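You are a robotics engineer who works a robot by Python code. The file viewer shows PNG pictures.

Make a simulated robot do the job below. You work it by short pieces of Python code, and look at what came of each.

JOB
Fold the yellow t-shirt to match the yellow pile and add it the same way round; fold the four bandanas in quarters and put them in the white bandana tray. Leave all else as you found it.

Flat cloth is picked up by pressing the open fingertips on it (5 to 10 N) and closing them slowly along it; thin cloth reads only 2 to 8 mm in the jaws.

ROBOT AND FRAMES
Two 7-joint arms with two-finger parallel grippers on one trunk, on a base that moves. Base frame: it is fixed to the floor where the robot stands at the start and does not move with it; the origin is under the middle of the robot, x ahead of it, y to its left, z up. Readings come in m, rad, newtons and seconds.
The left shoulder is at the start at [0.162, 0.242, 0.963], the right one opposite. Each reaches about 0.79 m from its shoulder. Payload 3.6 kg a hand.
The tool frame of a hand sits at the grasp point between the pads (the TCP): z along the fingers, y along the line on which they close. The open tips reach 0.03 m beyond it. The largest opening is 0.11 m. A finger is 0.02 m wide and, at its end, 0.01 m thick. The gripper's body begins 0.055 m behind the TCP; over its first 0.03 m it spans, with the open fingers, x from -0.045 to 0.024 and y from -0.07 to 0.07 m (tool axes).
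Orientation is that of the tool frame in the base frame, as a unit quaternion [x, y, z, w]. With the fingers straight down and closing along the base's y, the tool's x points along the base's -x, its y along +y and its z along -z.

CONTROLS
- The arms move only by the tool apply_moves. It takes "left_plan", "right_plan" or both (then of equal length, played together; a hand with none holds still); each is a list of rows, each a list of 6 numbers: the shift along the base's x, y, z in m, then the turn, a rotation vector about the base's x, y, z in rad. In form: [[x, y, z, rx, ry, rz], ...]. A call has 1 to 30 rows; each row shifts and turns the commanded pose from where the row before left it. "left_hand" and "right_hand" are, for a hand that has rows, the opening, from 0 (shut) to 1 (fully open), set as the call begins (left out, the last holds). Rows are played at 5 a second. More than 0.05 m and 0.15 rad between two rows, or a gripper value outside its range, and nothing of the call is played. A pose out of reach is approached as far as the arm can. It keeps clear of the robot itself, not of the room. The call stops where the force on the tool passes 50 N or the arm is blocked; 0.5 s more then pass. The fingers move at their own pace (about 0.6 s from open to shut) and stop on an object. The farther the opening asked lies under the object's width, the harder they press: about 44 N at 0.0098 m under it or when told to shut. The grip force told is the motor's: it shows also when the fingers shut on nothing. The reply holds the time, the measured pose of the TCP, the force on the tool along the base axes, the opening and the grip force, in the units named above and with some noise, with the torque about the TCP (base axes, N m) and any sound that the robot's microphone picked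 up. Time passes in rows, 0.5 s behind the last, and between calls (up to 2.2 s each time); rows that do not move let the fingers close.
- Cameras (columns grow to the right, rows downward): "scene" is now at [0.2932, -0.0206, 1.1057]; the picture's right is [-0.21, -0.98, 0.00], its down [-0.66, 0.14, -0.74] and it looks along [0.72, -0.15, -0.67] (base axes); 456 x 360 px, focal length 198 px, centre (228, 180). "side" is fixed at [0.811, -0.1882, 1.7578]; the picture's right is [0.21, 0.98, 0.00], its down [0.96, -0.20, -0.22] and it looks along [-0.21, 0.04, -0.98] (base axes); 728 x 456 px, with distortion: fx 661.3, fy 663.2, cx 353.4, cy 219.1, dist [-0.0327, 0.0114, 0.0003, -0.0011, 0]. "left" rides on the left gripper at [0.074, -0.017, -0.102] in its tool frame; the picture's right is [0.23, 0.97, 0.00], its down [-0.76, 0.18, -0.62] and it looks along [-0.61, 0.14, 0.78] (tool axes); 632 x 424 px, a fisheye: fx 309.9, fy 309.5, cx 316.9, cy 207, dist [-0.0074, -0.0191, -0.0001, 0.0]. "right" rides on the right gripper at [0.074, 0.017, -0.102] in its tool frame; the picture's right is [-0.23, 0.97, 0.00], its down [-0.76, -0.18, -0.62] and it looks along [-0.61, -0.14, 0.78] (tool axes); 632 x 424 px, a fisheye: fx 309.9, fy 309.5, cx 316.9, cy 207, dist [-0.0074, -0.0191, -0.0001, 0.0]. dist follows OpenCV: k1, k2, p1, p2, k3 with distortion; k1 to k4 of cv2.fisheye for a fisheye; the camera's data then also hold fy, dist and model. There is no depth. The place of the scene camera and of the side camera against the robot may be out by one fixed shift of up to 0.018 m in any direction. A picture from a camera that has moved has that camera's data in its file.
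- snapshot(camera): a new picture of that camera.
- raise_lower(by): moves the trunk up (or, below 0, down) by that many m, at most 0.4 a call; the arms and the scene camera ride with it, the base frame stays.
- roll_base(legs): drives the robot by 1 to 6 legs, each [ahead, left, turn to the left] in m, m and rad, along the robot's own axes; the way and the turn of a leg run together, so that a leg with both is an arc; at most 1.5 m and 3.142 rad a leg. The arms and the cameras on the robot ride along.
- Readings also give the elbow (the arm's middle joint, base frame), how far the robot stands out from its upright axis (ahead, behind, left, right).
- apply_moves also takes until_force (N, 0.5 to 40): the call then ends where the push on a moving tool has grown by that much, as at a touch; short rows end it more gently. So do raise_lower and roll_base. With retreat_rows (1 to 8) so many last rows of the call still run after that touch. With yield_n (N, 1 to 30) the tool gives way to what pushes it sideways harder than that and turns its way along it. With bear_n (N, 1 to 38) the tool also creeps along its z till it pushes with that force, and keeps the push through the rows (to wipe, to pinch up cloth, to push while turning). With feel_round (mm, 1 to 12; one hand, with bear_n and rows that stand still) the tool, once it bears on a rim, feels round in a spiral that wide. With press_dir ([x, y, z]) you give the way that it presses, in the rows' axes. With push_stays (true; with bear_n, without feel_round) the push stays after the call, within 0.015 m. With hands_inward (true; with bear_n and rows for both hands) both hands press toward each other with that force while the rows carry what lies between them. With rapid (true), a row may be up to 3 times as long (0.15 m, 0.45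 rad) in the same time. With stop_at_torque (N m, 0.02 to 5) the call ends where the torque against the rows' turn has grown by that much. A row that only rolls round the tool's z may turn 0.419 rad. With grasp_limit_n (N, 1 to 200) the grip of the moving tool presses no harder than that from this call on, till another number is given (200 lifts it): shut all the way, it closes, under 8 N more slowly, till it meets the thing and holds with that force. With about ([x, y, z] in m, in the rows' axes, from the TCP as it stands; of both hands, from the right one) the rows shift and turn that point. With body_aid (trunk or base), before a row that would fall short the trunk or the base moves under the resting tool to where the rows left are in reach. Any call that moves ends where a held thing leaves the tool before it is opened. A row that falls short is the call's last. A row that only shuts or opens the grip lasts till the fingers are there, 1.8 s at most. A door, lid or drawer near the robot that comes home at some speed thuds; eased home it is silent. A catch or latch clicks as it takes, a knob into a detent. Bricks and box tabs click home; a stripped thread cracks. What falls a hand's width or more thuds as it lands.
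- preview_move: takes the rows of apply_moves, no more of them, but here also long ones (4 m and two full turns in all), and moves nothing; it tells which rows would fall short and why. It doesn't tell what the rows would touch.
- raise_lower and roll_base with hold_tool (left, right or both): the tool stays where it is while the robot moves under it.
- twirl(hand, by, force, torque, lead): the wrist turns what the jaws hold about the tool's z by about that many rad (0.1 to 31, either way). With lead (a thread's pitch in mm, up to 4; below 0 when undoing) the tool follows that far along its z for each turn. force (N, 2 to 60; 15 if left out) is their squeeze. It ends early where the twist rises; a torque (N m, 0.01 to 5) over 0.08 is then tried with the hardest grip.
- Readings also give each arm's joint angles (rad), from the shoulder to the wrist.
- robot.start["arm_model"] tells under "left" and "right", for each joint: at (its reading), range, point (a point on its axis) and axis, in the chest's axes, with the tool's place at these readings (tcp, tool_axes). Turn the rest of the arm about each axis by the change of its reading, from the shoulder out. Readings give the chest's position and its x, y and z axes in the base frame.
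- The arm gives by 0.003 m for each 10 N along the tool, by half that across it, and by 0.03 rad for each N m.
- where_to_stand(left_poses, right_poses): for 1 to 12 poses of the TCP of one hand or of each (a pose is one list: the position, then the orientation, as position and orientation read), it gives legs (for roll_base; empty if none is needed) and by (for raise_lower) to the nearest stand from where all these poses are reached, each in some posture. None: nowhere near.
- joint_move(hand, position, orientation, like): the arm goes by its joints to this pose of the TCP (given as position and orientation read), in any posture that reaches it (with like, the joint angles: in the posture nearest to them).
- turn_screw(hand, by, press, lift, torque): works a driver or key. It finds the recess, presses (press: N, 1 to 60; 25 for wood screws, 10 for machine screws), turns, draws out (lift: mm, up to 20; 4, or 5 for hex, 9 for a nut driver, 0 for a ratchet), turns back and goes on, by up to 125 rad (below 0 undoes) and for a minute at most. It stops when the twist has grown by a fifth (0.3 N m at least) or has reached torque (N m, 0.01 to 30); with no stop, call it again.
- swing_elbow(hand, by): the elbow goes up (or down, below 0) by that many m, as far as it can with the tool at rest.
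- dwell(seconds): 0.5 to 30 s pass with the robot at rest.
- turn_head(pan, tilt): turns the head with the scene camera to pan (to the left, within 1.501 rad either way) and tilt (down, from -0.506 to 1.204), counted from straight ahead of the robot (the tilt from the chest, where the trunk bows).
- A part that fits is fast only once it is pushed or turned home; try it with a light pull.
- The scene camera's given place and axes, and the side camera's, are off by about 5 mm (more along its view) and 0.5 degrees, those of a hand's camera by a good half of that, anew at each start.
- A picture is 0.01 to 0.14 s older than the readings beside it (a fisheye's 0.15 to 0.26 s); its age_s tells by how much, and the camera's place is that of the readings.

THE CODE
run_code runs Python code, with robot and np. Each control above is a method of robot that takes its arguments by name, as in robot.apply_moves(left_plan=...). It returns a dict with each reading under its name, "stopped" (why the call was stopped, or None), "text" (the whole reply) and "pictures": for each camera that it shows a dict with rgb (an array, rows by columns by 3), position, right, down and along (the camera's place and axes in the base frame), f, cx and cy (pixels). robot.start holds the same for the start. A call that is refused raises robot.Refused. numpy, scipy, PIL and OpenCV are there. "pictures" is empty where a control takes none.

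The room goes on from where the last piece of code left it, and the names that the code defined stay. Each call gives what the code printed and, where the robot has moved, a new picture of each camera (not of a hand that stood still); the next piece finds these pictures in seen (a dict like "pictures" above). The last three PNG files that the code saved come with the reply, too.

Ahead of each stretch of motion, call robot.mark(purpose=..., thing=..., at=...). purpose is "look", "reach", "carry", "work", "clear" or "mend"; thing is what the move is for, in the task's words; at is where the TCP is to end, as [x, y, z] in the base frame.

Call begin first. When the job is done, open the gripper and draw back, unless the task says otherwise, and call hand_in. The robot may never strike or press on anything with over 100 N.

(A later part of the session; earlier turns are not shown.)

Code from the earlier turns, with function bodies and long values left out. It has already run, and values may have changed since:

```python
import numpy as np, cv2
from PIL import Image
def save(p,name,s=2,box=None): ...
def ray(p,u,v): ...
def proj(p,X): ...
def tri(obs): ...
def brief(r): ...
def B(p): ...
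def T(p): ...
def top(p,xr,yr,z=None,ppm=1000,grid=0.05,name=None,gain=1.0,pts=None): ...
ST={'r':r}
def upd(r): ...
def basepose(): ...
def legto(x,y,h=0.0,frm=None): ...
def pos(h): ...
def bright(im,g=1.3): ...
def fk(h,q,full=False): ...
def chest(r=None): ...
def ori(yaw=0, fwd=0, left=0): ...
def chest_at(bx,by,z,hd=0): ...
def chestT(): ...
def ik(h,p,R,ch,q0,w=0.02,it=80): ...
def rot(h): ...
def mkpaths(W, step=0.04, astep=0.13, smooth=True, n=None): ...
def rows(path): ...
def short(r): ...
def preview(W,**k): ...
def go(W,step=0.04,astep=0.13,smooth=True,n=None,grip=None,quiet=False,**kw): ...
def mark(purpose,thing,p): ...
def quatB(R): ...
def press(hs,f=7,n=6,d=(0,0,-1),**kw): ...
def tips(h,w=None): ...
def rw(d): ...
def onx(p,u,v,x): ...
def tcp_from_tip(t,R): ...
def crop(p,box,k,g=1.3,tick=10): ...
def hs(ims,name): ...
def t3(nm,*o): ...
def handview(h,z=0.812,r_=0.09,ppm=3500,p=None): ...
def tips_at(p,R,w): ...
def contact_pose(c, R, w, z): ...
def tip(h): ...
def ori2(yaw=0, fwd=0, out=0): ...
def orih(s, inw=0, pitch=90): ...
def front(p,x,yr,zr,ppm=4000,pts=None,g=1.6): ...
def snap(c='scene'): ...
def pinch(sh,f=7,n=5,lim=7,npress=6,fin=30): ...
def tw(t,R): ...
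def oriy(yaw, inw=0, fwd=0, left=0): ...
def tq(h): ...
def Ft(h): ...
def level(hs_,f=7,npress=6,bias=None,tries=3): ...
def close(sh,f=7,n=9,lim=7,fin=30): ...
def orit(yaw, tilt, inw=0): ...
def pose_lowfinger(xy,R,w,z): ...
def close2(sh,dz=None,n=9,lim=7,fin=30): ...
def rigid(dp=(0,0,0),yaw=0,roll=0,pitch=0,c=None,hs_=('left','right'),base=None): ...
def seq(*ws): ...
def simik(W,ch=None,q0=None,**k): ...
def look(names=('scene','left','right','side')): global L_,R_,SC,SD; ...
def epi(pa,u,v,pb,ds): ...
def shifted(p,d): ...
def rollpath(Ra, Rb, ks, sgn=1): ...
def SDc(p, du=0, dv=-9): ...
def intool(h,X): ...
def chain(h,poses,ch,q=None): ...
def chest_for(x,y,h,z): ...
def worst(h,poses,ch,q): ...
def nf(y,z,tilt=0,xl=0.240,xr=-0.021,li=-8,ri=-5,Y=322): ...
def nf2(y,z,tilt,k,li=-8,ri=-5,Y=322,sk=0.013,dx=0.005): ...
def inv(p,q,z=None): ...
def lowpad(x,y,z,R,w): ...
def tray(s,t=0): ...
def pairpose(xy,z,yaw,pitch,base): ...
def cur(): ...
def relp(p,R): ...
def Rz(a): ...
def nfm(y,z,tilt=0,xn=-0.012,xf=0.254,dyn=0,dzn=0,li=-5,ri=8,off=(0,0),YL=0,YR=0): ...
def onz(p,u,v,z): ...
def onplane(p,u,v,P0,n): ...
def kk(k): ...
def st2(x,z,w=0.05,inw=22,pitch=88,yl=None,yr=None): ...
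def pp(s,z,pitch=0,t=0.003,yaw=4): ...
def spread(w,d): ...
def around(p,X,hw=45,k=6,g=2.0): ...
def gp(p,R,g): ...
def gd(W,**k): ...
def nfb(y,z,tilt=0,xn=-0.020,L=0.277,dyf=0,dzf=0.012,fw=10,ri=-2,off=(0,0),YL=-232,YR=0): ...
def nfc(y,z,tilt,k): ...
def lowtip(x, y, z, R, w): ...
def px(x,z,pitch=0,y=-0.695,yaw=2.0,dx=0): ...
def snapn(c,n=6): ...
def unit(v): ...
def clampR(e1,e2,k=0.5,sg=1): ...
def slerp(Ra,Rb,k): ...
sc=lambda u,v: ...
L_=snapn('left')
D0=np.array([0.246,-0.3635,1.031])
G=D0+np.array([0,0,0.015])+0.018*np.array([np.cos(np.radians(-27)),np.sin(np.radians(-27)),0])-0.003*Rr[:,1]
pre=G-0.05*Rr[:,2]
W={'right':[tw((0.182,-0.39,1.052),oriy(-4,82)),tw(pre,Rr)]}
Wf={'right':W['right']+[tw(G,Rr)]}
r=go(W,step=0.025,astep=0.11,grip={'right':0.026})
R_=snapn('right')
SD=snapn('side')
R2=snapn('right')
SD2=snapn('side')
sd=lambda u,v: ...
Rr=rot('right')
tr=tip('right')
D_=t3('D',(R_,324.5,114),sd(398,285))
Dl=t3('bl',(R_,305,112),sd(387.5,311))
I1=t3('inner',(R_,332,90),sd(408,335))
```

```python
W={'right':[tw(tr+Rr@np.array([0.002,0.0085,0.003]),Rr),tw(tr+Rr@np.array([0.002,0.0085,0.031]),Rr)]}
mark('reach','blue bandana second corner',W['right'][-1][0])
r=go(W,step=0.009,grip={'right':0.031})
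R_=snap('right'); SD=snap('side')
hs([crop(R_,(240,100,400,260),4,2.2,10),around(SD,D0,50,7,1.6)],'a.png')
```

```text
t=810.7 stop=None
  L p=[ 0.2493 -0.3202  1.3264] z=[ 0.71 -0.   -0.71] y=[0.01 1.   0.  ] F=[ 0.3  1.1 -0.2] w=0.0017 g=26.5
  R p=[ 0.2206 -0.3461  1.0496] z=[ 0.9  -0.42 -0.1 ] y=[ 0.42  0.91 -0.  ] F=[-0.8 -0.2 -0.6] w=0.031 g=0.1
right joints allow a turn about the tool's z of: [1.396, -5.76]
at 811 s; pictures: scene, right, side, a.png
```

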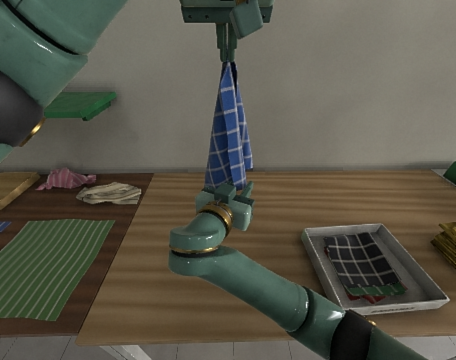

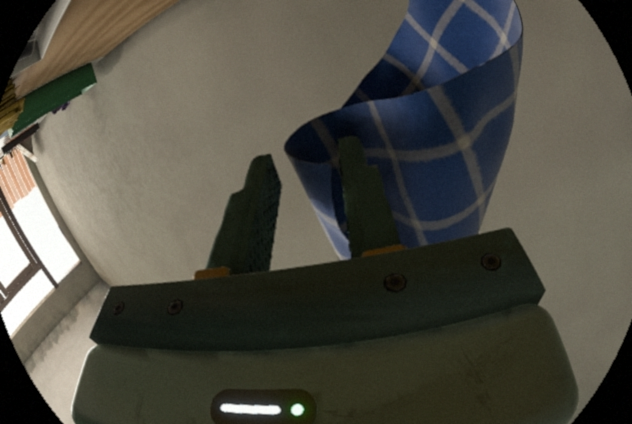

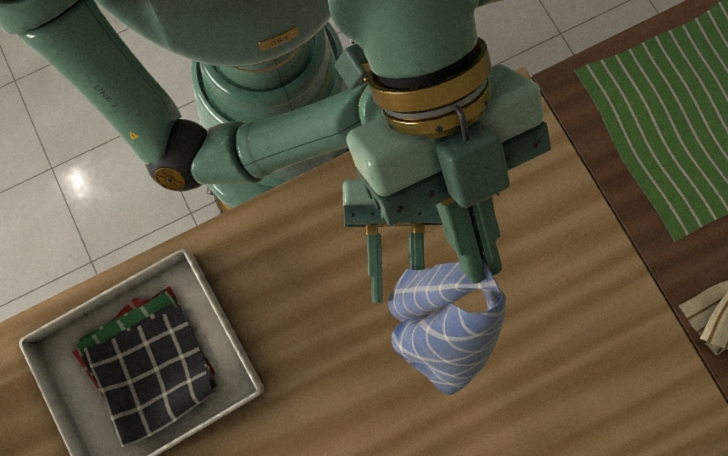

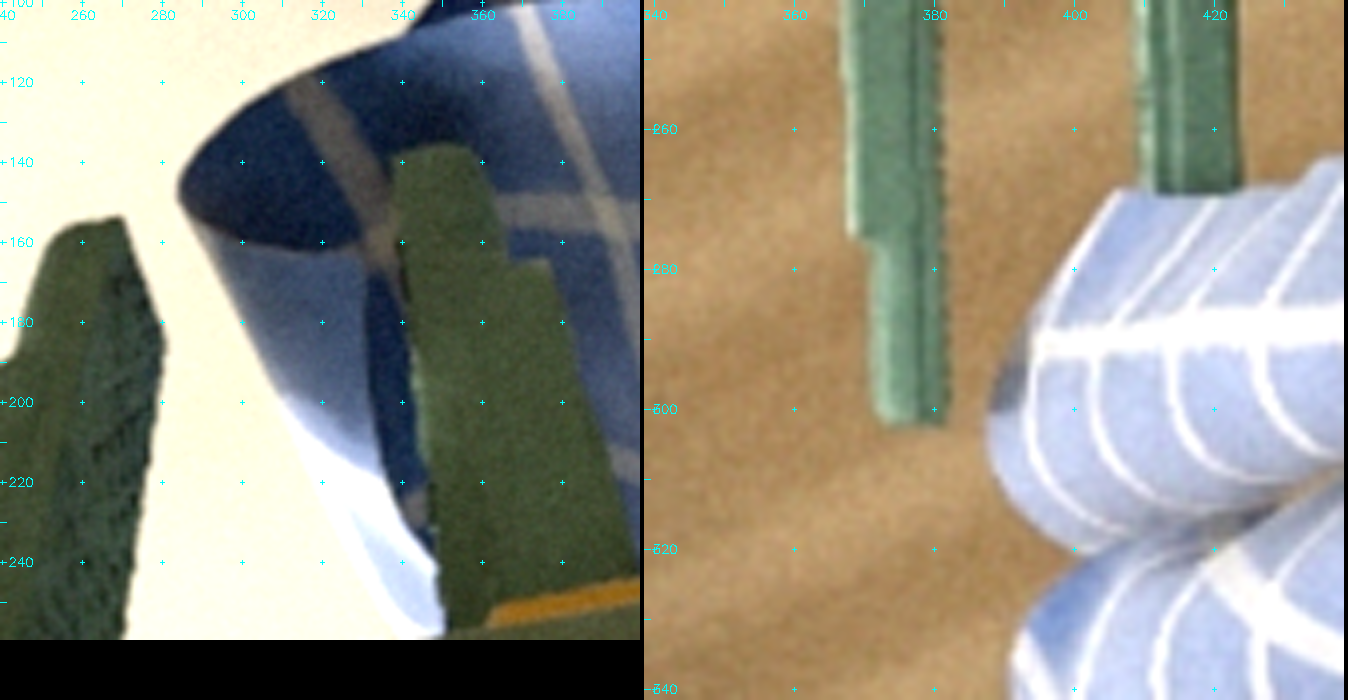

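```python
R_=snap('right'); SD=snap('side')
hs([crop(R_,(240,100,400,260),4,2.2,10),around(SD,D0,50,7,1.6)],'a.png')
sd=lambda u,v:(SD,u-1,v-11)
print(proj(SD,B(tips('right'))).round(0).tolist())
Rr=rot('right'); tr=tip('right')
D_=t3('D',(R_,331,162),sd(406,269)); Dl=t3('bl',(R_,295,157),sd(393,291))
for P in (D_,Dl): print((Rr.T@(P-tr)).round(4))
```

```text
[[411.0, 290.0], [409.0, 290.0], [420.0, 290.0], [418.0, 290.0], [381.0, 291.0], [381.0, 291.0], [372.0, 292.0], [371.0, 292.0]]
D [ 0.2195 -0.3306  1.0324] [0.0002, 0.0002]
bl [ 0.2348 -0.3559  1.0375] [0.0003, 0.0003]
[ 0.0179  0.0135 -0.0357]
[ 0.0102 -0.0029 -0.0118]
at 811 s; pictures: a.png
```

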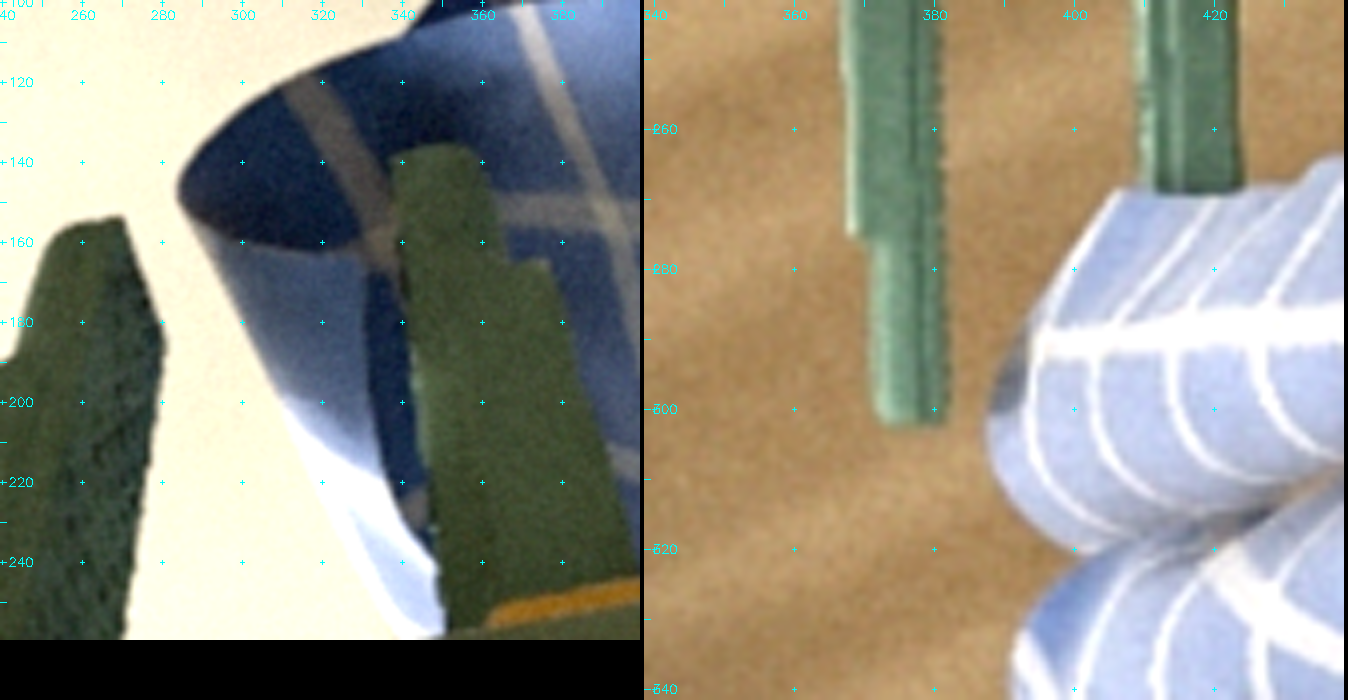

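```python
W={'right':[tw(tr+Rr@np.array([0.001,0.005,-0.005]),Rr),tw(tr+Rr@np.array([0.002,0.010,-0.021]),Rr)]}
mark('reach','blue bandana second corner',W['right'][-1][0])
r=go(W,step=0.009)
R_=snap('right'); SD=snap('side')
hs([crop(R_,(240,100,400,260),4,2.2,10),around(SD,D0,50,7,1.6)],'a.png')
print(proj(SD,B(tips('right'))).round(0).tolist())
```

```text
t=811.7 stop=None
  L p=[ 0.2491 -0.3202  1.3265] z=[ 0.71 -0.   -0.71] y=[0.01 1.   0.  ] F=[ 0.1  1.  -0.1] w=0.0017 g=26.3
  R p=[ 0.2052 -0.3287  1.0495] z=[ 0.9  -0.42 -0.1 ] y=[ 0.42  0.91 -0.  ] F=[-0.8 -0.3 -0.6] w=0.031 g=0.1
right joints allow a turn about the tool's z of: [1.047, -5.585]
[[418.0, 270.0], [416.0, 271.0], [427.0, 270.0], [425.0, 270.0], [389.0, 271.0], [388.0, 272.0], [380.0, 271.0], [379.0, 272.0]]
at 812 s; pictures: scene, right, side, a.png
```

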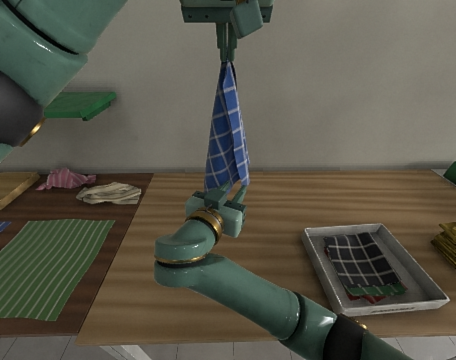

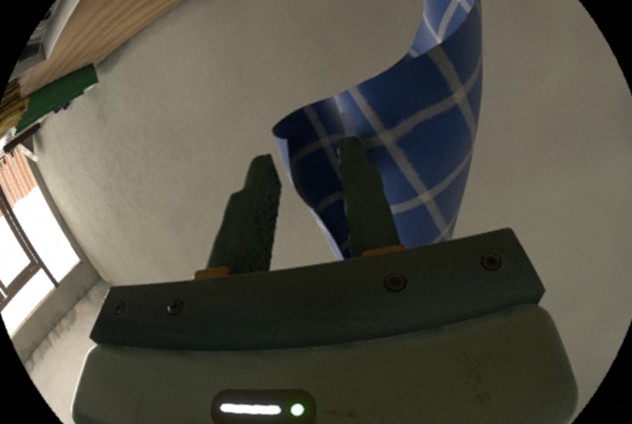

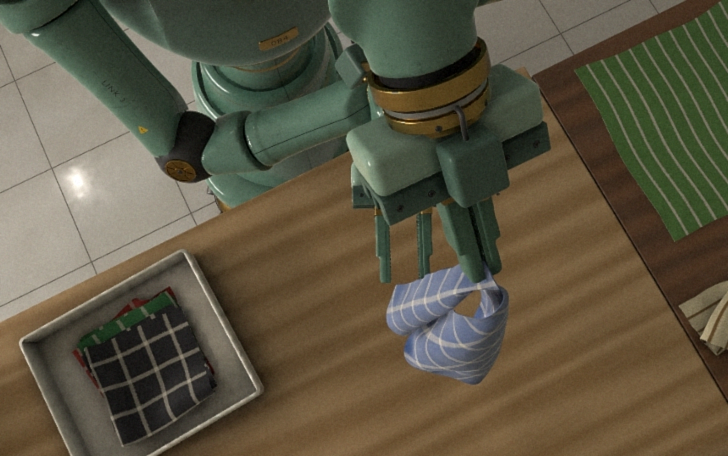

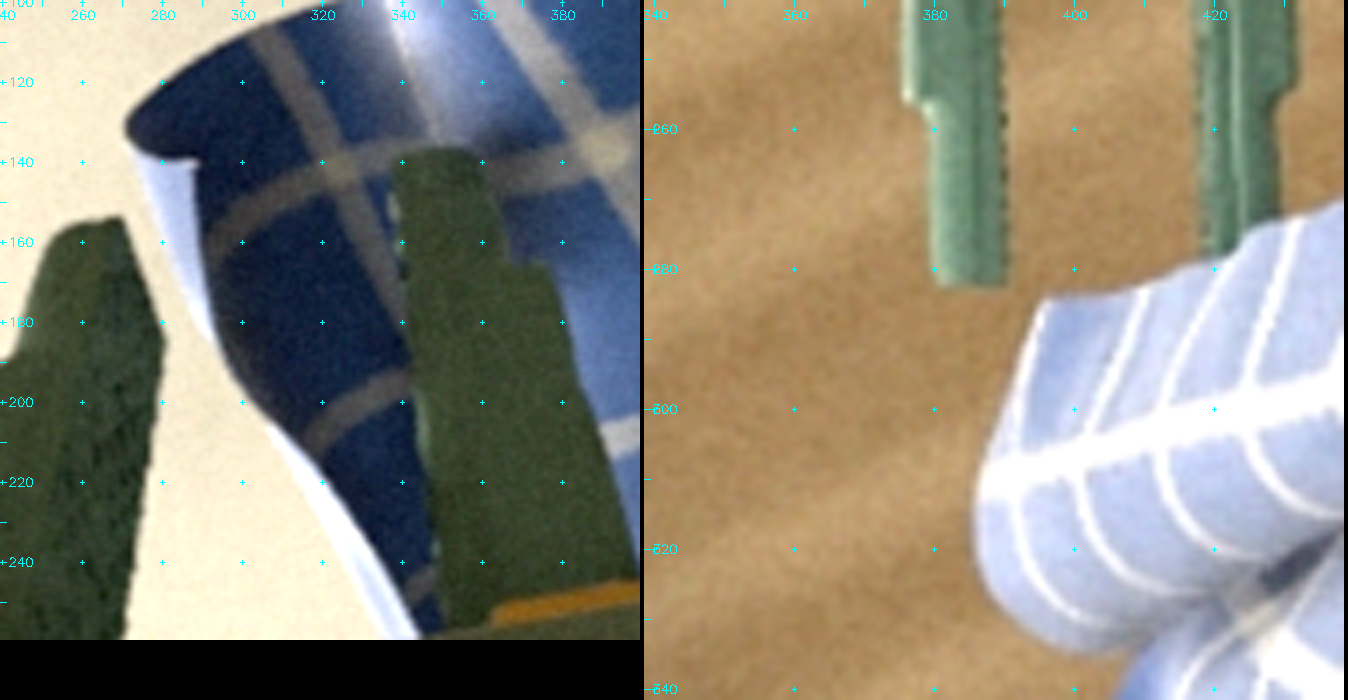

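```python
ims=[];ts=[]
for i in range(8):
    r=upd(robot.dwell(seconds=0.5)); p=snap('side'); ts.append(r['time_s']); ims.append(crop(p,(370,250,440,330),4,1.6,10))
print(ts)
Image.fromarray(np.vstack([np.hstack(ims[:4]),np.hstack(ims[4:])])).save('a.png')
```

```text
[812.9, 814.3, 814.8, 816.2, 816.7, 817.2, 818.5, 819.1]
at 820 s; pictures: scene, side, a.png
```

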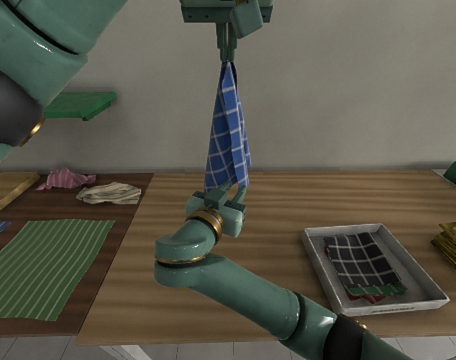

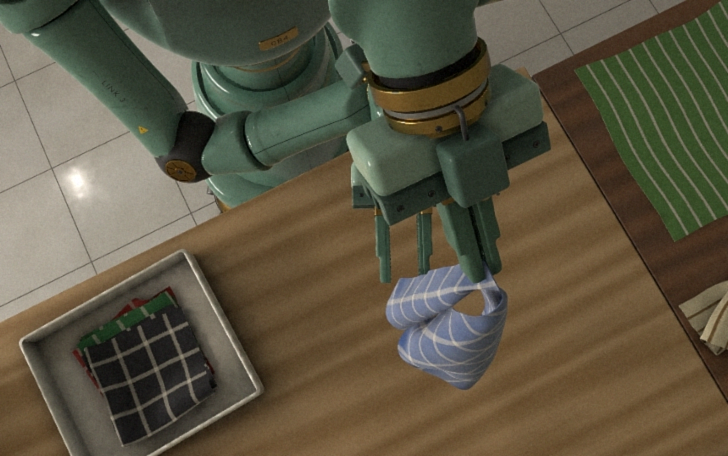

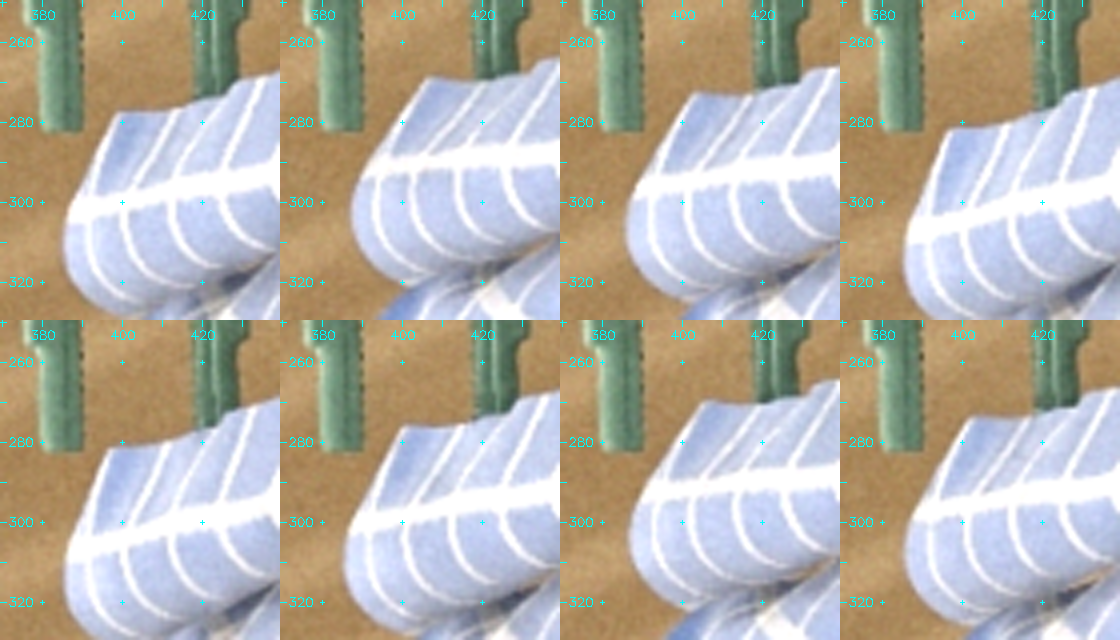

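```python
Rr=rot('right'); tr=tip('right')
W={'right':[tw(tr+Rr@np.array([0.0,-0.006,0.0105]),Rr)]}
mark('reach','blue bandana second corner',W['right'][-1][0])
r=go(W,step=0.006,quiet=True)
r=upd(robot.dwell(seconds=6))
ims=[];ts=[]
for i in range(4):
    r=upd(robot.dwell(seconds=0.5)); p=snap('side'); ts.append(r['time_s']); ims.append(crop(p,(370,250,440,330),4,1.6,10))
print(ts); R_=snap('right')
hs(ims+[crop(R_,(240,100,400,260),2,2.2,10)],'a.png')
```

```text
[828.7, 829.4, 829.9, 831.3]
at 831 s; pictures: scene, right, side, a.png
```

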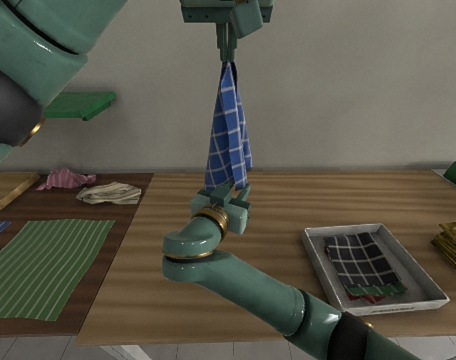

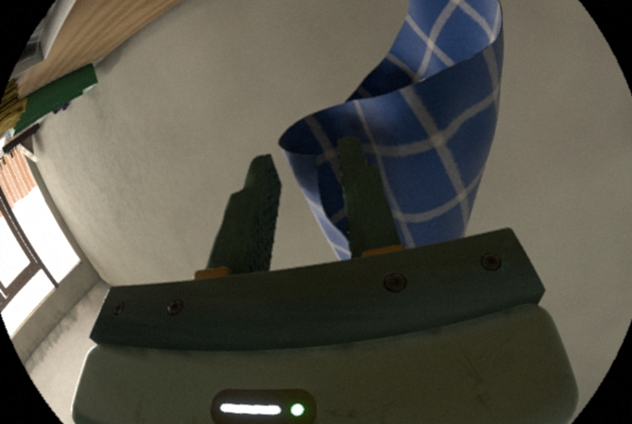

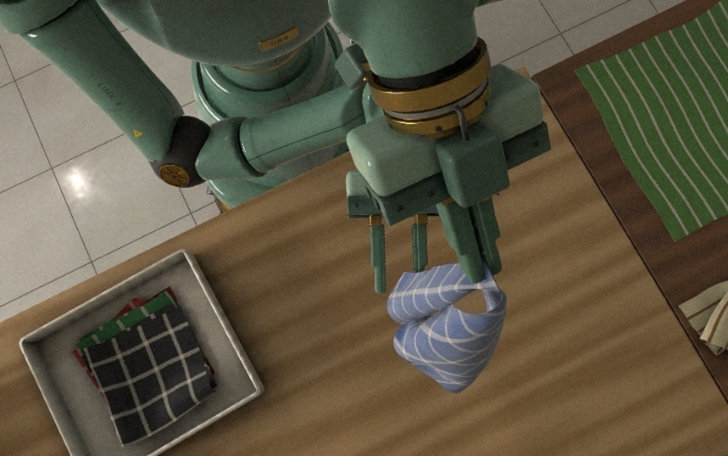

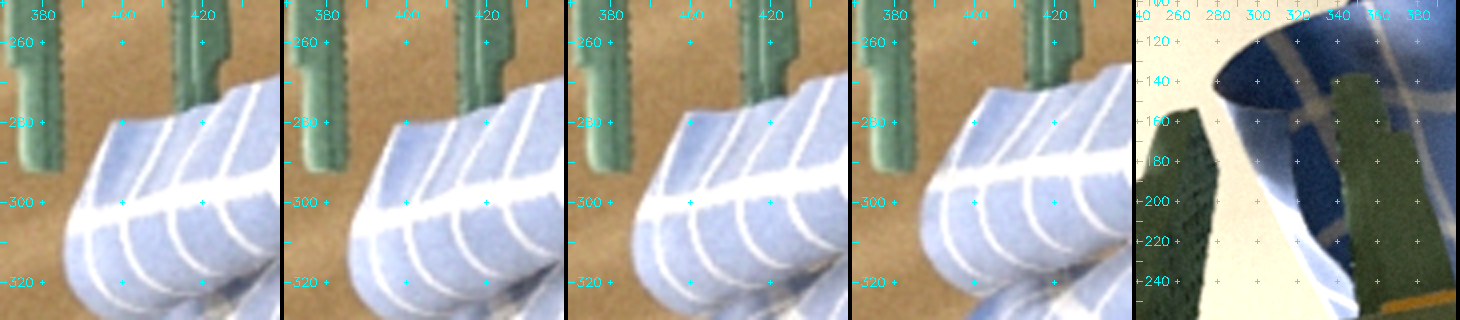

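```python
r=upd(robot.apply_moves(right_plan=[[0]*6],right_hand=0,grasp_limit_n=30)); short(r)
R_=snap('right'); SD=snap('side'); SC=snap('scene')
hs([crop(R_,(240,100,400,260),4,2.4,10),around(SD,D0,50,7,1.6)],'a.png')
print(tip('left'),tip('right'),np.linalg.norm(tip('left')-tip('right')))
```

```text
t=832.5 stop=None
  L p=[ 0.2491 -0.3202  1.3265] z=[ 0.71 -0.   -0.71] y=[0.01 1.   0.  ] F=[-0.   1.  -0.1] w=0.0017 g=26.7
  R p=[ 0.2127 -0.3381  1.0485] z=[ 0.9  -0.42 -0.1 ] y=[ 0.42  0.91 -0.  ] F=[-0.7  0.2 -0.5] w=0.0017 g=41.6
right joints allow a turn about the tool's z of: [1.222, -5.76]
[ 0.2703 -0.3203  1.3053] [ 0.2397 -0.3507  1.0454] 0.2634821735795281
at 834 s; pictures: scene, right, side, a.png
```

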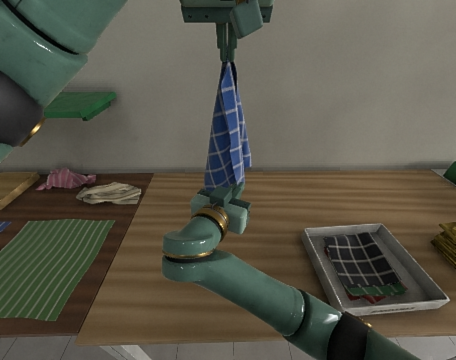

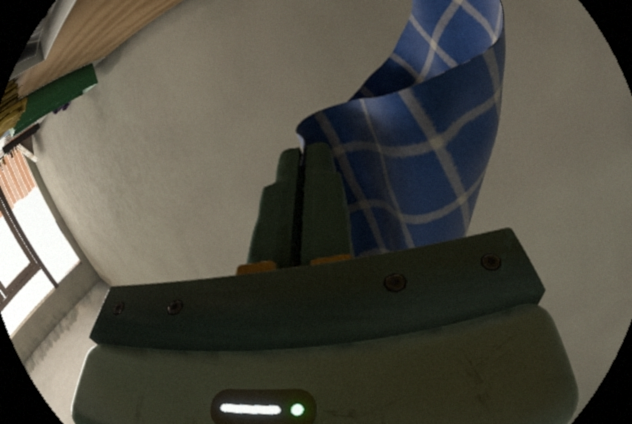

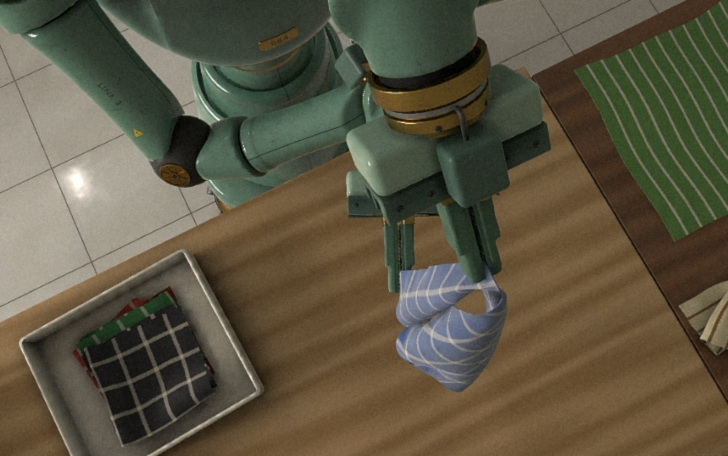

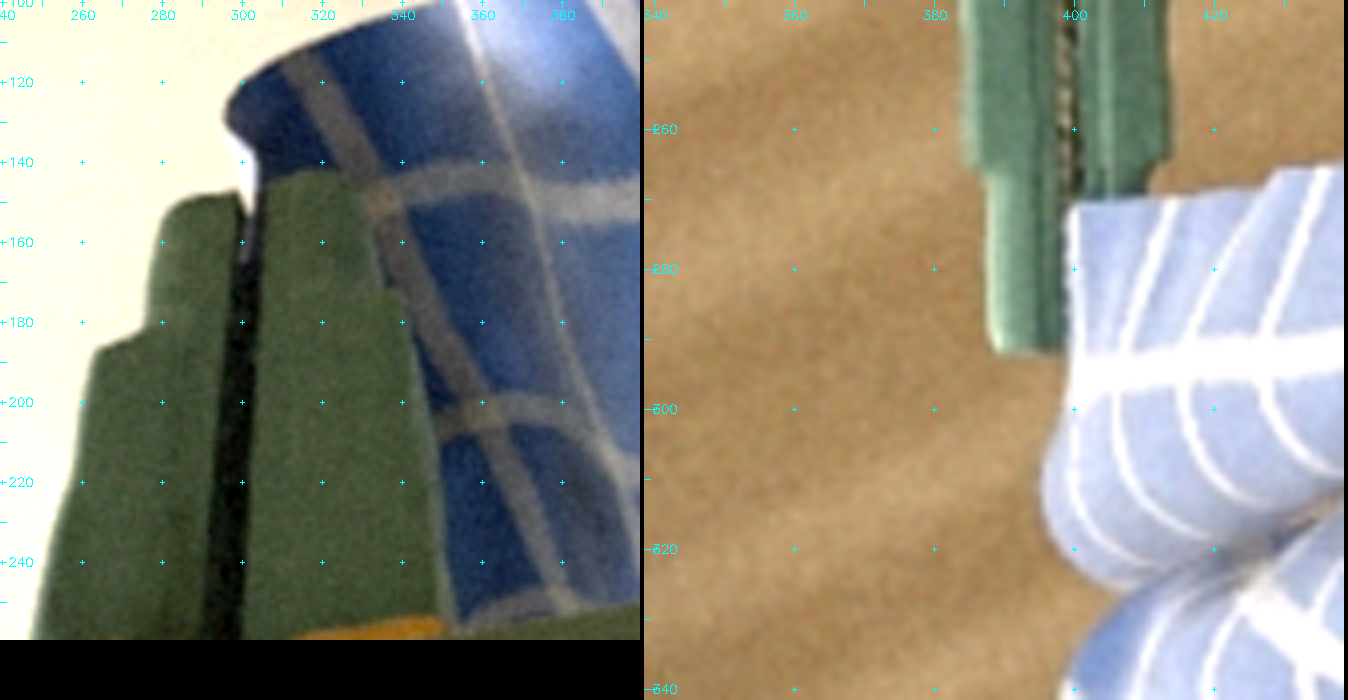

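```python
def nfl(y,z,tilt=0,xn=-0.021,L=0.259,li=0,ri=-3,YL=0,YR=0,dzf=0.008,dyf=0,off=(0,0)):
    dn=oriy(0,0,0,tilt)[:,2]
    return {'left':tw(np.array([xn+L+off[0],y+dyf+off[1],z])-dzf*dn,oriy(YL,li,0,tilt)),'right':tw((xn+off[0],y+off[1],z),oriy(YR,ri,0,tilt))}
path=[(-0.244,1.105,0),(-0.256,1.072,0),(-0.35,0.982,0),(-0.446,0.90,0),(-0.40,0.91,-10),(-0.34,0.886,-20),(-0.30,0.847,-30),(-0.265,0.821,-35)]
def test(ch,h,ws,q0=None):
    q=np.array(ST['r'][h+'_joint angles']) if q0 is None else q0; es=[];Q=[]
    p0,R0_c=pos(h),rot(h)
    for k in (0.33,0.66):
        q,e,el=ik(h,p0+(ws[0][h][0]-p0)*k,slerp(R0_c,ws[0][h][1],k),ch,q)
    for w in ws:
        q,e,el=ik(h,*w[h],ch,q); es.append(round(e,3)); Q.append(q)
    Q=np.array(Q); return es,Q.min(0).round(2),Q.max(0).round(2)
ch=chestT(); print(ch[0],basepose())
print('right',test(ch,'right',[nfl(*a) for a in path]))
for li in (8,0,-10,-20):
    for YL in (0,25): print(li,YL,test(ch,'left',[nfl(*a,li=li,YL=YL) for a in path]))
```

```text
[-0.2644 -0.3268  1.1875] [-0.3185 -0.3274 -0.0207]
right ([np.float64(0.0), np.float64(0.0), np.float64(0.0), np.float64(0.0), np.float64(0.0), np.float64(0.0), np.float64(0.0), np.float64(0.004)], array([ 0.99, -0.38, -1.73,  1.25,  2.34, -2.83,  2.75]), array([ 1.76,  0.54, -1.11,  2.38,  2.77, -2.55,  2.98]))
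8 0 ([np.float64(0.0), np.float64(0.0), np.float64(0.0), np.float64(0.0), np.float64(0.0), np.float64(0.0), np.float64(0.0), np.float64(0.0)], array([ 0.85, -0.33, -1.18,  0.76,  1.51, -2.48,  1.1 ]), array([ 1.78,  0.42, -0.75,  1.49,  2.4 , -1.51,  2.03]))
8 25 ([np.float64(0.0), np.float64(0.0), np.float64(0.0), np.float64(0.0), np.float64(0.0), np.float64(0.0), np.float64(0.0), np.float64(0.0)], array([ 1.06, -0.37, -1.41,  0.63,  1.65, -2.41,  1.58]), array([ 1.87,  0.53, -1.1 ,  1.47,  2.42, -1.31,  2.42]))
0 0 ([np.float64(0.0), np.float64(0.0), np.float64(0.0), np.float64(0.006), np.float64(0.0), np.float64(0.0), np.float64(0.0), np.float64(0.0)], array([ 1.2 , -0.38, -1.57,  0.5 ,  1.94, -2.54,  0.95]), array([ 1.83,  0.52, -1.13,  1.32,  2.56, -1.26,  2.  ]))
0 25 ([np.float64(0.0), np.float64(0.0), np.float64(0.0), np.float64(0.006), np.float64(0.0), np.float64(0.0), np.float64(0.0), np.float64(0.0)], array([ 1.2 , -0.38, -1.57,  0.5 ,  1.94, -2.44,  1.39]), array([ 1.87,  0.52, -1.25,  1.32,  2.55, -1.26,  2.36]))
-10 0 ([np.float64(0.0), np.float64(0.0), np.float64(0.0), np.float64(0.029), np.float64(0.0), np.float64(0.0), np.float64(0.0), np.float64(0.0)], array([ 1.25, -0.38, -1.57,  0.42,  2.19, -2.64,  0.86]), array([ 1.89,  0.4 , -1.15,  1.07,  2.8 , -1.51,  1.96]))
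-10 25 ([np.float64(0.0), np.float64(0.0), np.float64(0.0), np.float64(0.018), np.float64(0.0), np.float64(0.0), np.float64(0.0), np.float64(0.0)], array([ 1.23, -0.38, -1.57,  0.39,  2.2 , -2.5 ,  1.22]), array([ 1.88,  0.43, -1.24,  1.09,  2.73, -1.45,  2.3 ]))
-20 0 ([np.float64(0.036), np.float64(0.017), np.float64(0.01), np.float64(0.08), np.float64(0.018), np.float64(0.008), np.float64(0.014), np.float64(0.011)], array([ 1.37, -0.38, -1.31,  0.05,  1.66, -2.79,  0.58]), array([ 1.85,  0.07, -0.54,  0.69,  2.84, -1.99,  1.96]))
-20 25 ([np.float64(0.016), np.float64(0.0), np.float64(0.0), np.float64(0.062), np.float64(0.001), np.float64(0.0), np.float64(0.0), np.float64(0.0)], array([ 1.17, -0.35, -1.36,  0.19,  2.09, -2.54,  1.2 ]), array([ 1.86,  0.22, -0.93,  0.83,  2.84, -1.87,  2.23]))
at 834 s; pictures: none, as the robot has not moved
```

```python
def test2(ch,h,ws,q0):
    q=q0.copy(); es=[];Q=[];E=[]
    for w in ws:
        q,e,el=ik(h,*w[h],ch,q); es.append(float(round(e,3))); Q.append(q); E.append(el)
    Q=np.array(Q);E=np.array(E); return max(es),Q.min(0).round(2),Q.max(0).round(2),E[E[:,2].argmin()].round(2)
def qafter(h,ch,w):
    # joint state after moving from the present pose (relative to the chest) to w
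    c0,C0=chestT(); c1,C1=ch
    p0=c1+C1@C0.T@(pos(h)-c0); Ra=C1@C0.T@rot(h); q=np.array(ST['r'][h+'_joint angles'])
    for k in (0.25,0.5,0.75,1): q,e,el=ik(h,p0+(w[h][0]-p0)*k,slerp(Ra,w[h][1],k),ch,q)
    return q
for bx,by,bh in [(-0.3185,-0.327,-1.2),(-0.31,-0.30,-20),(-0.30,-0.28,-30),(-0.30,-0.25,-40)]:
    ch=chest_for(bx,by,np.radians(bh),1.1875); print('BASE',bx,by,bh)
    ws=[nfl(*a) for a in path]; print('  right',test2(ch,'right',ws,qafter('right',ch,ws[0])))
    for li,YL in ((-10,0),(-25,0),(-25,15),(-38,0)):
        ws=[nfl(*a,li=li,YL=YL) for a in path]; print('  ',li,YL,test2(ch,'left',ws,qafter('left',ch,ws[0])))
```

```text
BASE -0.3185 -0.327 -1.2
  right (0.007, array([ 1.  , -0.38, -1.74,  1.26,  2.34, -2.82,  2.75]), array([ 1.77,  0.54, -1.12,  2.38,  2.77, -2.54,  2.98]), array([-0.03, -0.71,  1.01]))
   -10 0 (0.026, array([ 1.25, -0.38, -1.57,  0.41,  2.18, -2.64,  0.87]), array([ 1.89,  0.42, -1.16,  1.09,  2.81, -1.5 ,  1.97]), array([0.03, 0.01, 1.06]))
   -25 0 (0.064, array([ 1.37, -0.38, -1.57,  0.06,  2.35, -2.84,  0.66]), array([ 1.91,  0.01, -1.02,  0.34,  2.84, -2.  ,  1.72]), array([ 0.06, -0.12,  1.08]))
   -25 15 (0.063, array([ 1.29, -0.38, -1.2 ,  0.05,  1.63, -2.81,  0.94]), array([ 1.81,  0.1 , -0.35,  0.67,  2.84, -2.08,  2.21]), array([ 0.06, -0.11,  1.08]))
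   -38 0 (0.102, array([ 1.33, -0.38, -1.31,  0.05,  1.24, -2.84,  0.83]), array([ 1.85, -0.1 ,  0.22,  0.17,  2.84, -2.38,  1.81]), array([ 0.05, -0.12,  1.07]))
BASE -0.31 -0.3 -20
  right (0.064, array([ 1.12, -0.38, -1.74,  1.43,  2.27, -2.84,  2.43]), array([ 1.82,  0.29, -1.18,  2.15,  2.7 , -2.47,  2.86]), array([-0.1 , -0.7 ,  1.02]))
   -10 0 (0.0, array([ 0.94,  0.13, -1.56,  0.97,  2.03, -2.38,  1.05]), array([ 2.02,  0.91, -1.01,  1.58,  2.84, -1.37,  2.08]), array([0.07, 0.07, 1.05]))
   -25 0 (0.058, array([ 1.21, -0.17, -1.67,  0.19,  2.48, -2.23,  0.89]), array([ 2.01,  0.8 , -1.34,  1.41,  2.84, -1.59,  1.9 ]), array([0.11, 0.02, 1.07]))
   -25 15 (0.045, array([ 0.97,  0.06, -1.47,  0.65,  2.36, -2.33,  1.18]), array([ 1.89,  0.79, -0.94,  1.43,  2.84, -1.72,  2.24]), array([0.09, 0.02, 1.03]))
   -38 0 (0.109, array([ 1.31, -0.15, -1.46,  0.05,  2.42, -2.57,  0.82]), array([ 1.8 ,  0.74, -0.93,  1.37,  2.84, -2.32,  2.03]), array([ 0.13, -0.15,  1.08]))
BASE -0.3 -0.28 -30
  right (0.084, array([ 1.06, -0.38, -1.84,  1.51,  2.03, -2.84,  1.86]), array([ 2.18,  0.22, -1.4 ,  2.05,  2.67, -1.75,  2.74]), array([-0.1 , -0.51,  1.01]))
   -10 0 (0.0, array([ 1.16,  0.41, -1.8 ,  1.26,  2.07, -2.23,  0.93]), array([ 2.23,  1.24, -1.45,  1.78,  2.84, -0.96,  2.08]), array([0.12, 0.08, 1.12]))
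   -25 0 (0.055, array([ 1.24,  0.31, -1.92,  0.92,  2.49, -2.11,  0.8 ]), array([ 2.21,  1.1 , -1.51,  1.65,  2.84, -1.33,  1.92]), array([0.15, 0.05, 1.11]))
   -25 15 (0.043, array([ 1.03,  0.41, -1.78,  1.06,  2.42, -2.14,  0.99]), array([ 2.13,  1.11, -1.28,  1.66,  2.84, -1.33,  2.21]), array([0.13, 0.06, 1.09]))
   -38 0 (0.103, array([ 0.93,  0.06, -1.51,  0.31,  2.6 , -2.47,  1.07]), array([ 1.83,  1.01, -0.92,  1.62,  2.84, -1.99,  2.06]), array([ 0.14, -0.  ,  1.04]))
BASE -0.3 -0.25 -40
  right (0.093, array([ 0.98, -0.38, -1.98,  1.54,  1.99, -2.83,  1.47]), array([ 2.49,  0.03, -1.57,  1.91,  2.82, -1.35,  2.56]), array([-0.15, -0.5 ,  0.99]))
   -10 0 (0.0, array([ 1.53,  0.57, -2.16,  1.4 ,  2.09, -2.14,  0.83]), array([ 2.57,  1.43, -1.96,  1.9 ,  2.84, -0.72,  2.07]), array([0.16, 0.08, 1.16]))
   -25 0 (0.055, array([ 1.3 ,  0.54, -2.06,  1.12,  2.48, -2.11,  0.71]), array([ 2.38,  1.31, -1.69,  1.78,  2.84, -1.14,  2.01]), array([0.18, 0.05, 1.14]))
   -25 15 (0.041, array([ 1.23,  0.63, -2.03,  1.24,  2.47, -2.07,  0.79]), array([ 2.38,  1.34, -1.66,  1.78,  2.84, -1.08,  2.22]), array([0.17, 0.06, 1.13]))
   -38 0 (0.101, array([ 0.63,  0.42, -1.91,  0.78,  2.55, -2.4 ,  1.09]), array([ 2.16,  1.22, -0.63,  1.74,  2.84, -1.9 ,  2.19]), array([0.16, 0.02, 1.04]))
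at 834 s; pictures: none, as the robot has not moved
```

```python
w3=nfl(-0.25,1.108,0,li=-3,L=0.257)
w1={'left':tw((0.272,-0.305,1.30),oriy(0,30)),'right':tw((0.145,-0.32,1.082),oriy(-17,56))}
w2={'left':tw((0.258,-0.275,1.228),oriy(0,14)),'right':tw((0.04,-0.28,1.102),oriy(-8,27))}
W=seq(w1,w2,w3)
def tipd(W,**k):
    pa=mkpaths(W,**k); f=lambda h:pa[h][0]+pa[h][1].apply([0,0,0.03]); return np.linalg.norm(f('left')-f('right'),axis=1).round(3)
print(tipd(W,step=0.025,astep=0.1)); preview(W,step=0.025,astep=0.1); simik(W,step=0.025,astep=0.1)
```

```text
[0.263 0.257 0.252 0.25  0.25  0.252 0.254 0.254 0.252 0.252 0.252 0.252 0.253 0.254 0.255 0.256 0.257]
rows 16 right hand would fall short: row 5, 6, 7, 8, 9, 10, 11, 12, 13, 14, 15, 16 (row 5: the arm would meet the robot's body; short by 0.02 m and 0.105 rad; another posture of the arm reaches the last pose; with body_aid the robot looks for a place from which the rows are in reach)
left worst 0.0003 min [ 1.85  0.02 -1.26  0.98  1.87 -2.6   1.9 ] max [ 2.11  0.22 -1.02  1.33  2.64 -2.43  2.01] low elbow [ 0.07 -0.05  1.23]
right worst 0.1903 min [ 0.28 -0.38 -1.22  1.7  -0.19 -2.84  1.64] max [ 1.86 -0.09 -0.9   2.27  2.75 -2.18  2.97] low elbow [-0.19 -0.43  0.91]
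at 835 s; pictures: scene, side
```

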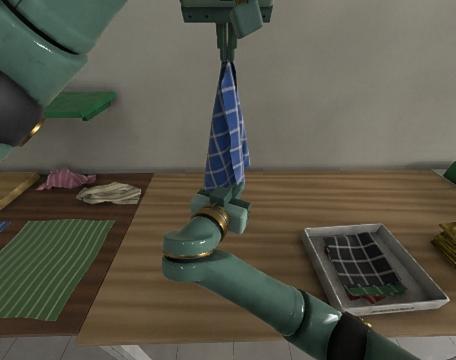

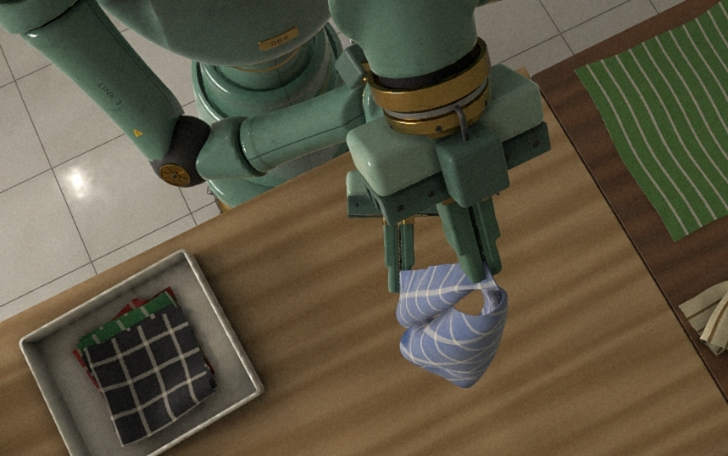

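```python
for (y1,yaw1,in1,x1),(y2,yaw2,in2,x2) in [((-0.39,5,62,0.17),(-0.38,8,30,0.06)),((-0.42,10,62,0.17),(-0.40,10,30,0.06)),((-0.37,5,55,0.17),(-0.34,5,22,0.07))]:
    w1={'left':tw((0.272,y1+0.03,1.305),oriy(0,33)),'right':tw((x1,y1,1.075),oriy(yaw1,in1))}
    w2={'left':tw((0.262,y2+0.01,1.25),oriy(0,18)),'right':tw((x2,y2,1.098),oriy(yaw2,in2))}
    w3=nfl(-0.265,1.108,0,li=0,L=0.257)
    W=seq(w1,w2,w3)
    print(tipd(W,step=0.025,astep=0.1)); preview(W,step=0.025,astep=0.1); simik(W,step=0.025,astep=0.1)
```

```text
[0.263 0.261 0.259 0.257 0.255 0.254 0.253 0.254 0.253 0.251 0.251 0.251 0.253 0.254 0.254 0.254 0.254 0.254 0.256 0.257]
rows 19 every row is in reach
left worst 0.0002 min [ 1.8  -0.24 -1.16  0.64  1.87 -2.65  1.8 ] max [ 2.13  0.19 -0.97  1.33  2.58 -2.43  2.1 ] low elbow [ 0.07 -0.06  1.22]
right worst 0.2233 min [-0.05 -0.38 -1.14  1.7  -0.19 -2.84  1.24] max [ 1.77  0.02 -0.57  2.49  2.8  -2.17  2.97] low elbow [-0.23 -0.43  0.9 ]
[0.263 0.262 0.26  0.258 0.256 0.255 0.254 0.253 0.254 0.253 0.251 0.251 0.251 0.253 0.253 0.254 0.254 0.255 0.255 0.256 0.256 0.257]
rows 21 every row is in reach
left worst 0.0002 min [ 1.78 -0.35 -1.12  0.45  1.84 -2.72  1.68] max [ 2.17  0.18 -0.91  1.33  2.6  -2.37  2.15] low elbow [ 0.07 -0.06  1.22]
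right worst 0.2247 min [-0.08 -0.38 -1.15  1.7  -0.19 -2.84  1.18] max [ 1.77  0.14 -0.44  2.49  2.8  -2.14  2.96] low elbow [-0.24 -0.43  0.9 ]
[0.263 0.261 0.259 0.257 0.256 0.254 0.253 0.253 0.253 0.251 0.248 0.245 0.244 0.245 0.245 0.245 0.245 0.247 0.251 0.257]
rows 19 every row is in reach
left worst 0.0003 min [ 1.82 -0.1  -1.2   0.85  1.87 -2.61  1.87] max [ 2.11  0.2  -1.    1.33  2.56 -2.43  2.05] low elbow [ 0.07 -0.06  1.23]
right worst 0.2264 min [ 0.19 -0.38 -1.15  1.7  -0.19 -2.84  1.26] max [ 1.77 -0.06 -0.57  2.33  2.8  -2.18  2.96] low elbow [-0.22 -0.43  0.9 ]
at 835 s; pictures: scene, side
```

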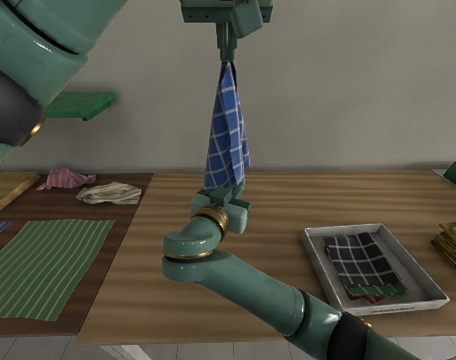

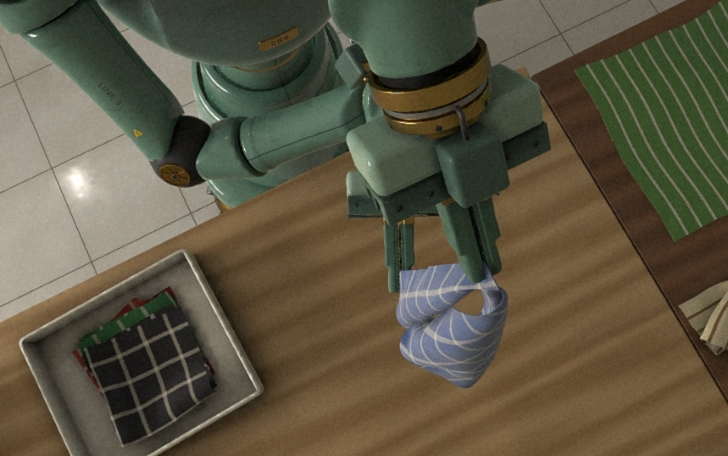

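```python
w1={'left':tw((0.272,-0.35,1.305),oriy(0,33)),'right':tw((0.17,-0.38,1.075),oriy(5,57))}
w2={'left':tw((0.262,-0.35,1.25),oriy(0,18)),'right':tw((0.065,-0.36,1.098),oriy(6,25))}
w3=nfl(-0.262,1.108,0,li=-2,L=0.257)
W=seq(w1,w2,w3)
print(tipd(W,step=0.025,astep=0.1))
pa=mkpaths(W,step=0.025,astep=0.1); RW={h:rows(v) for h,v in pa.items()}
pv=robot.preview_move(left_plan=RW['left'].tolist(),right_plan=RW['right'].tolist()); print(pv['text'])
if pv['text'].startswith('every row'):
    mark('work','blue bandana',w3['right'][0])
    r=go(W,step=0.025,astep=0.1); print(T(r['right_elbow']),r['right_joint angles'],r['left_joint angles'])
    look()
    hs([crop(SC,(120,60,330,340),3,1.8,20),bright(L_['rgb'],1.6),bright(R_['rgb'],1.6)],'a.png')
```

```text
[0.263 0.261 0.259 0.257 0.255 0.254 0.253 0.253 0.253 0.251 0.249 0.248 0.248 0.249 0.249 0.249 0.25  0.251 0.253 0.257]
every row is in reach
t=841.0 stop=None
  L p=[ 0.2377 -0.261   1.1465] z=[-0.04 -0.   -1.  ] y=[-0.  1. -0.] F=[0.2 0.4 0.6] w=0.0017 g=26.9
  R p=[-0.0197 -0.2613  1.1371] z=[-0.05 -0.   -1.  ] y=[ 0.  1. -0.] F=[-0.4  0.4 -0.4] w=0.0017 g=27.0
left joints allow a turn about the tool's z of: [5.236, -1.571]
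right joints allow a turn about the tool's z of: [1.047, -5.934]
[ 0.0474 -0.5411  1.2801] [2.009, -0.014, -1.349, 1.82, 2.665, -2.079, 2.587] [1.895, 0.209, -1.337, 1.127, 2.602, -2.459, 1.93]
at 842 s; pictures: scene, right, left, side, a.png
```

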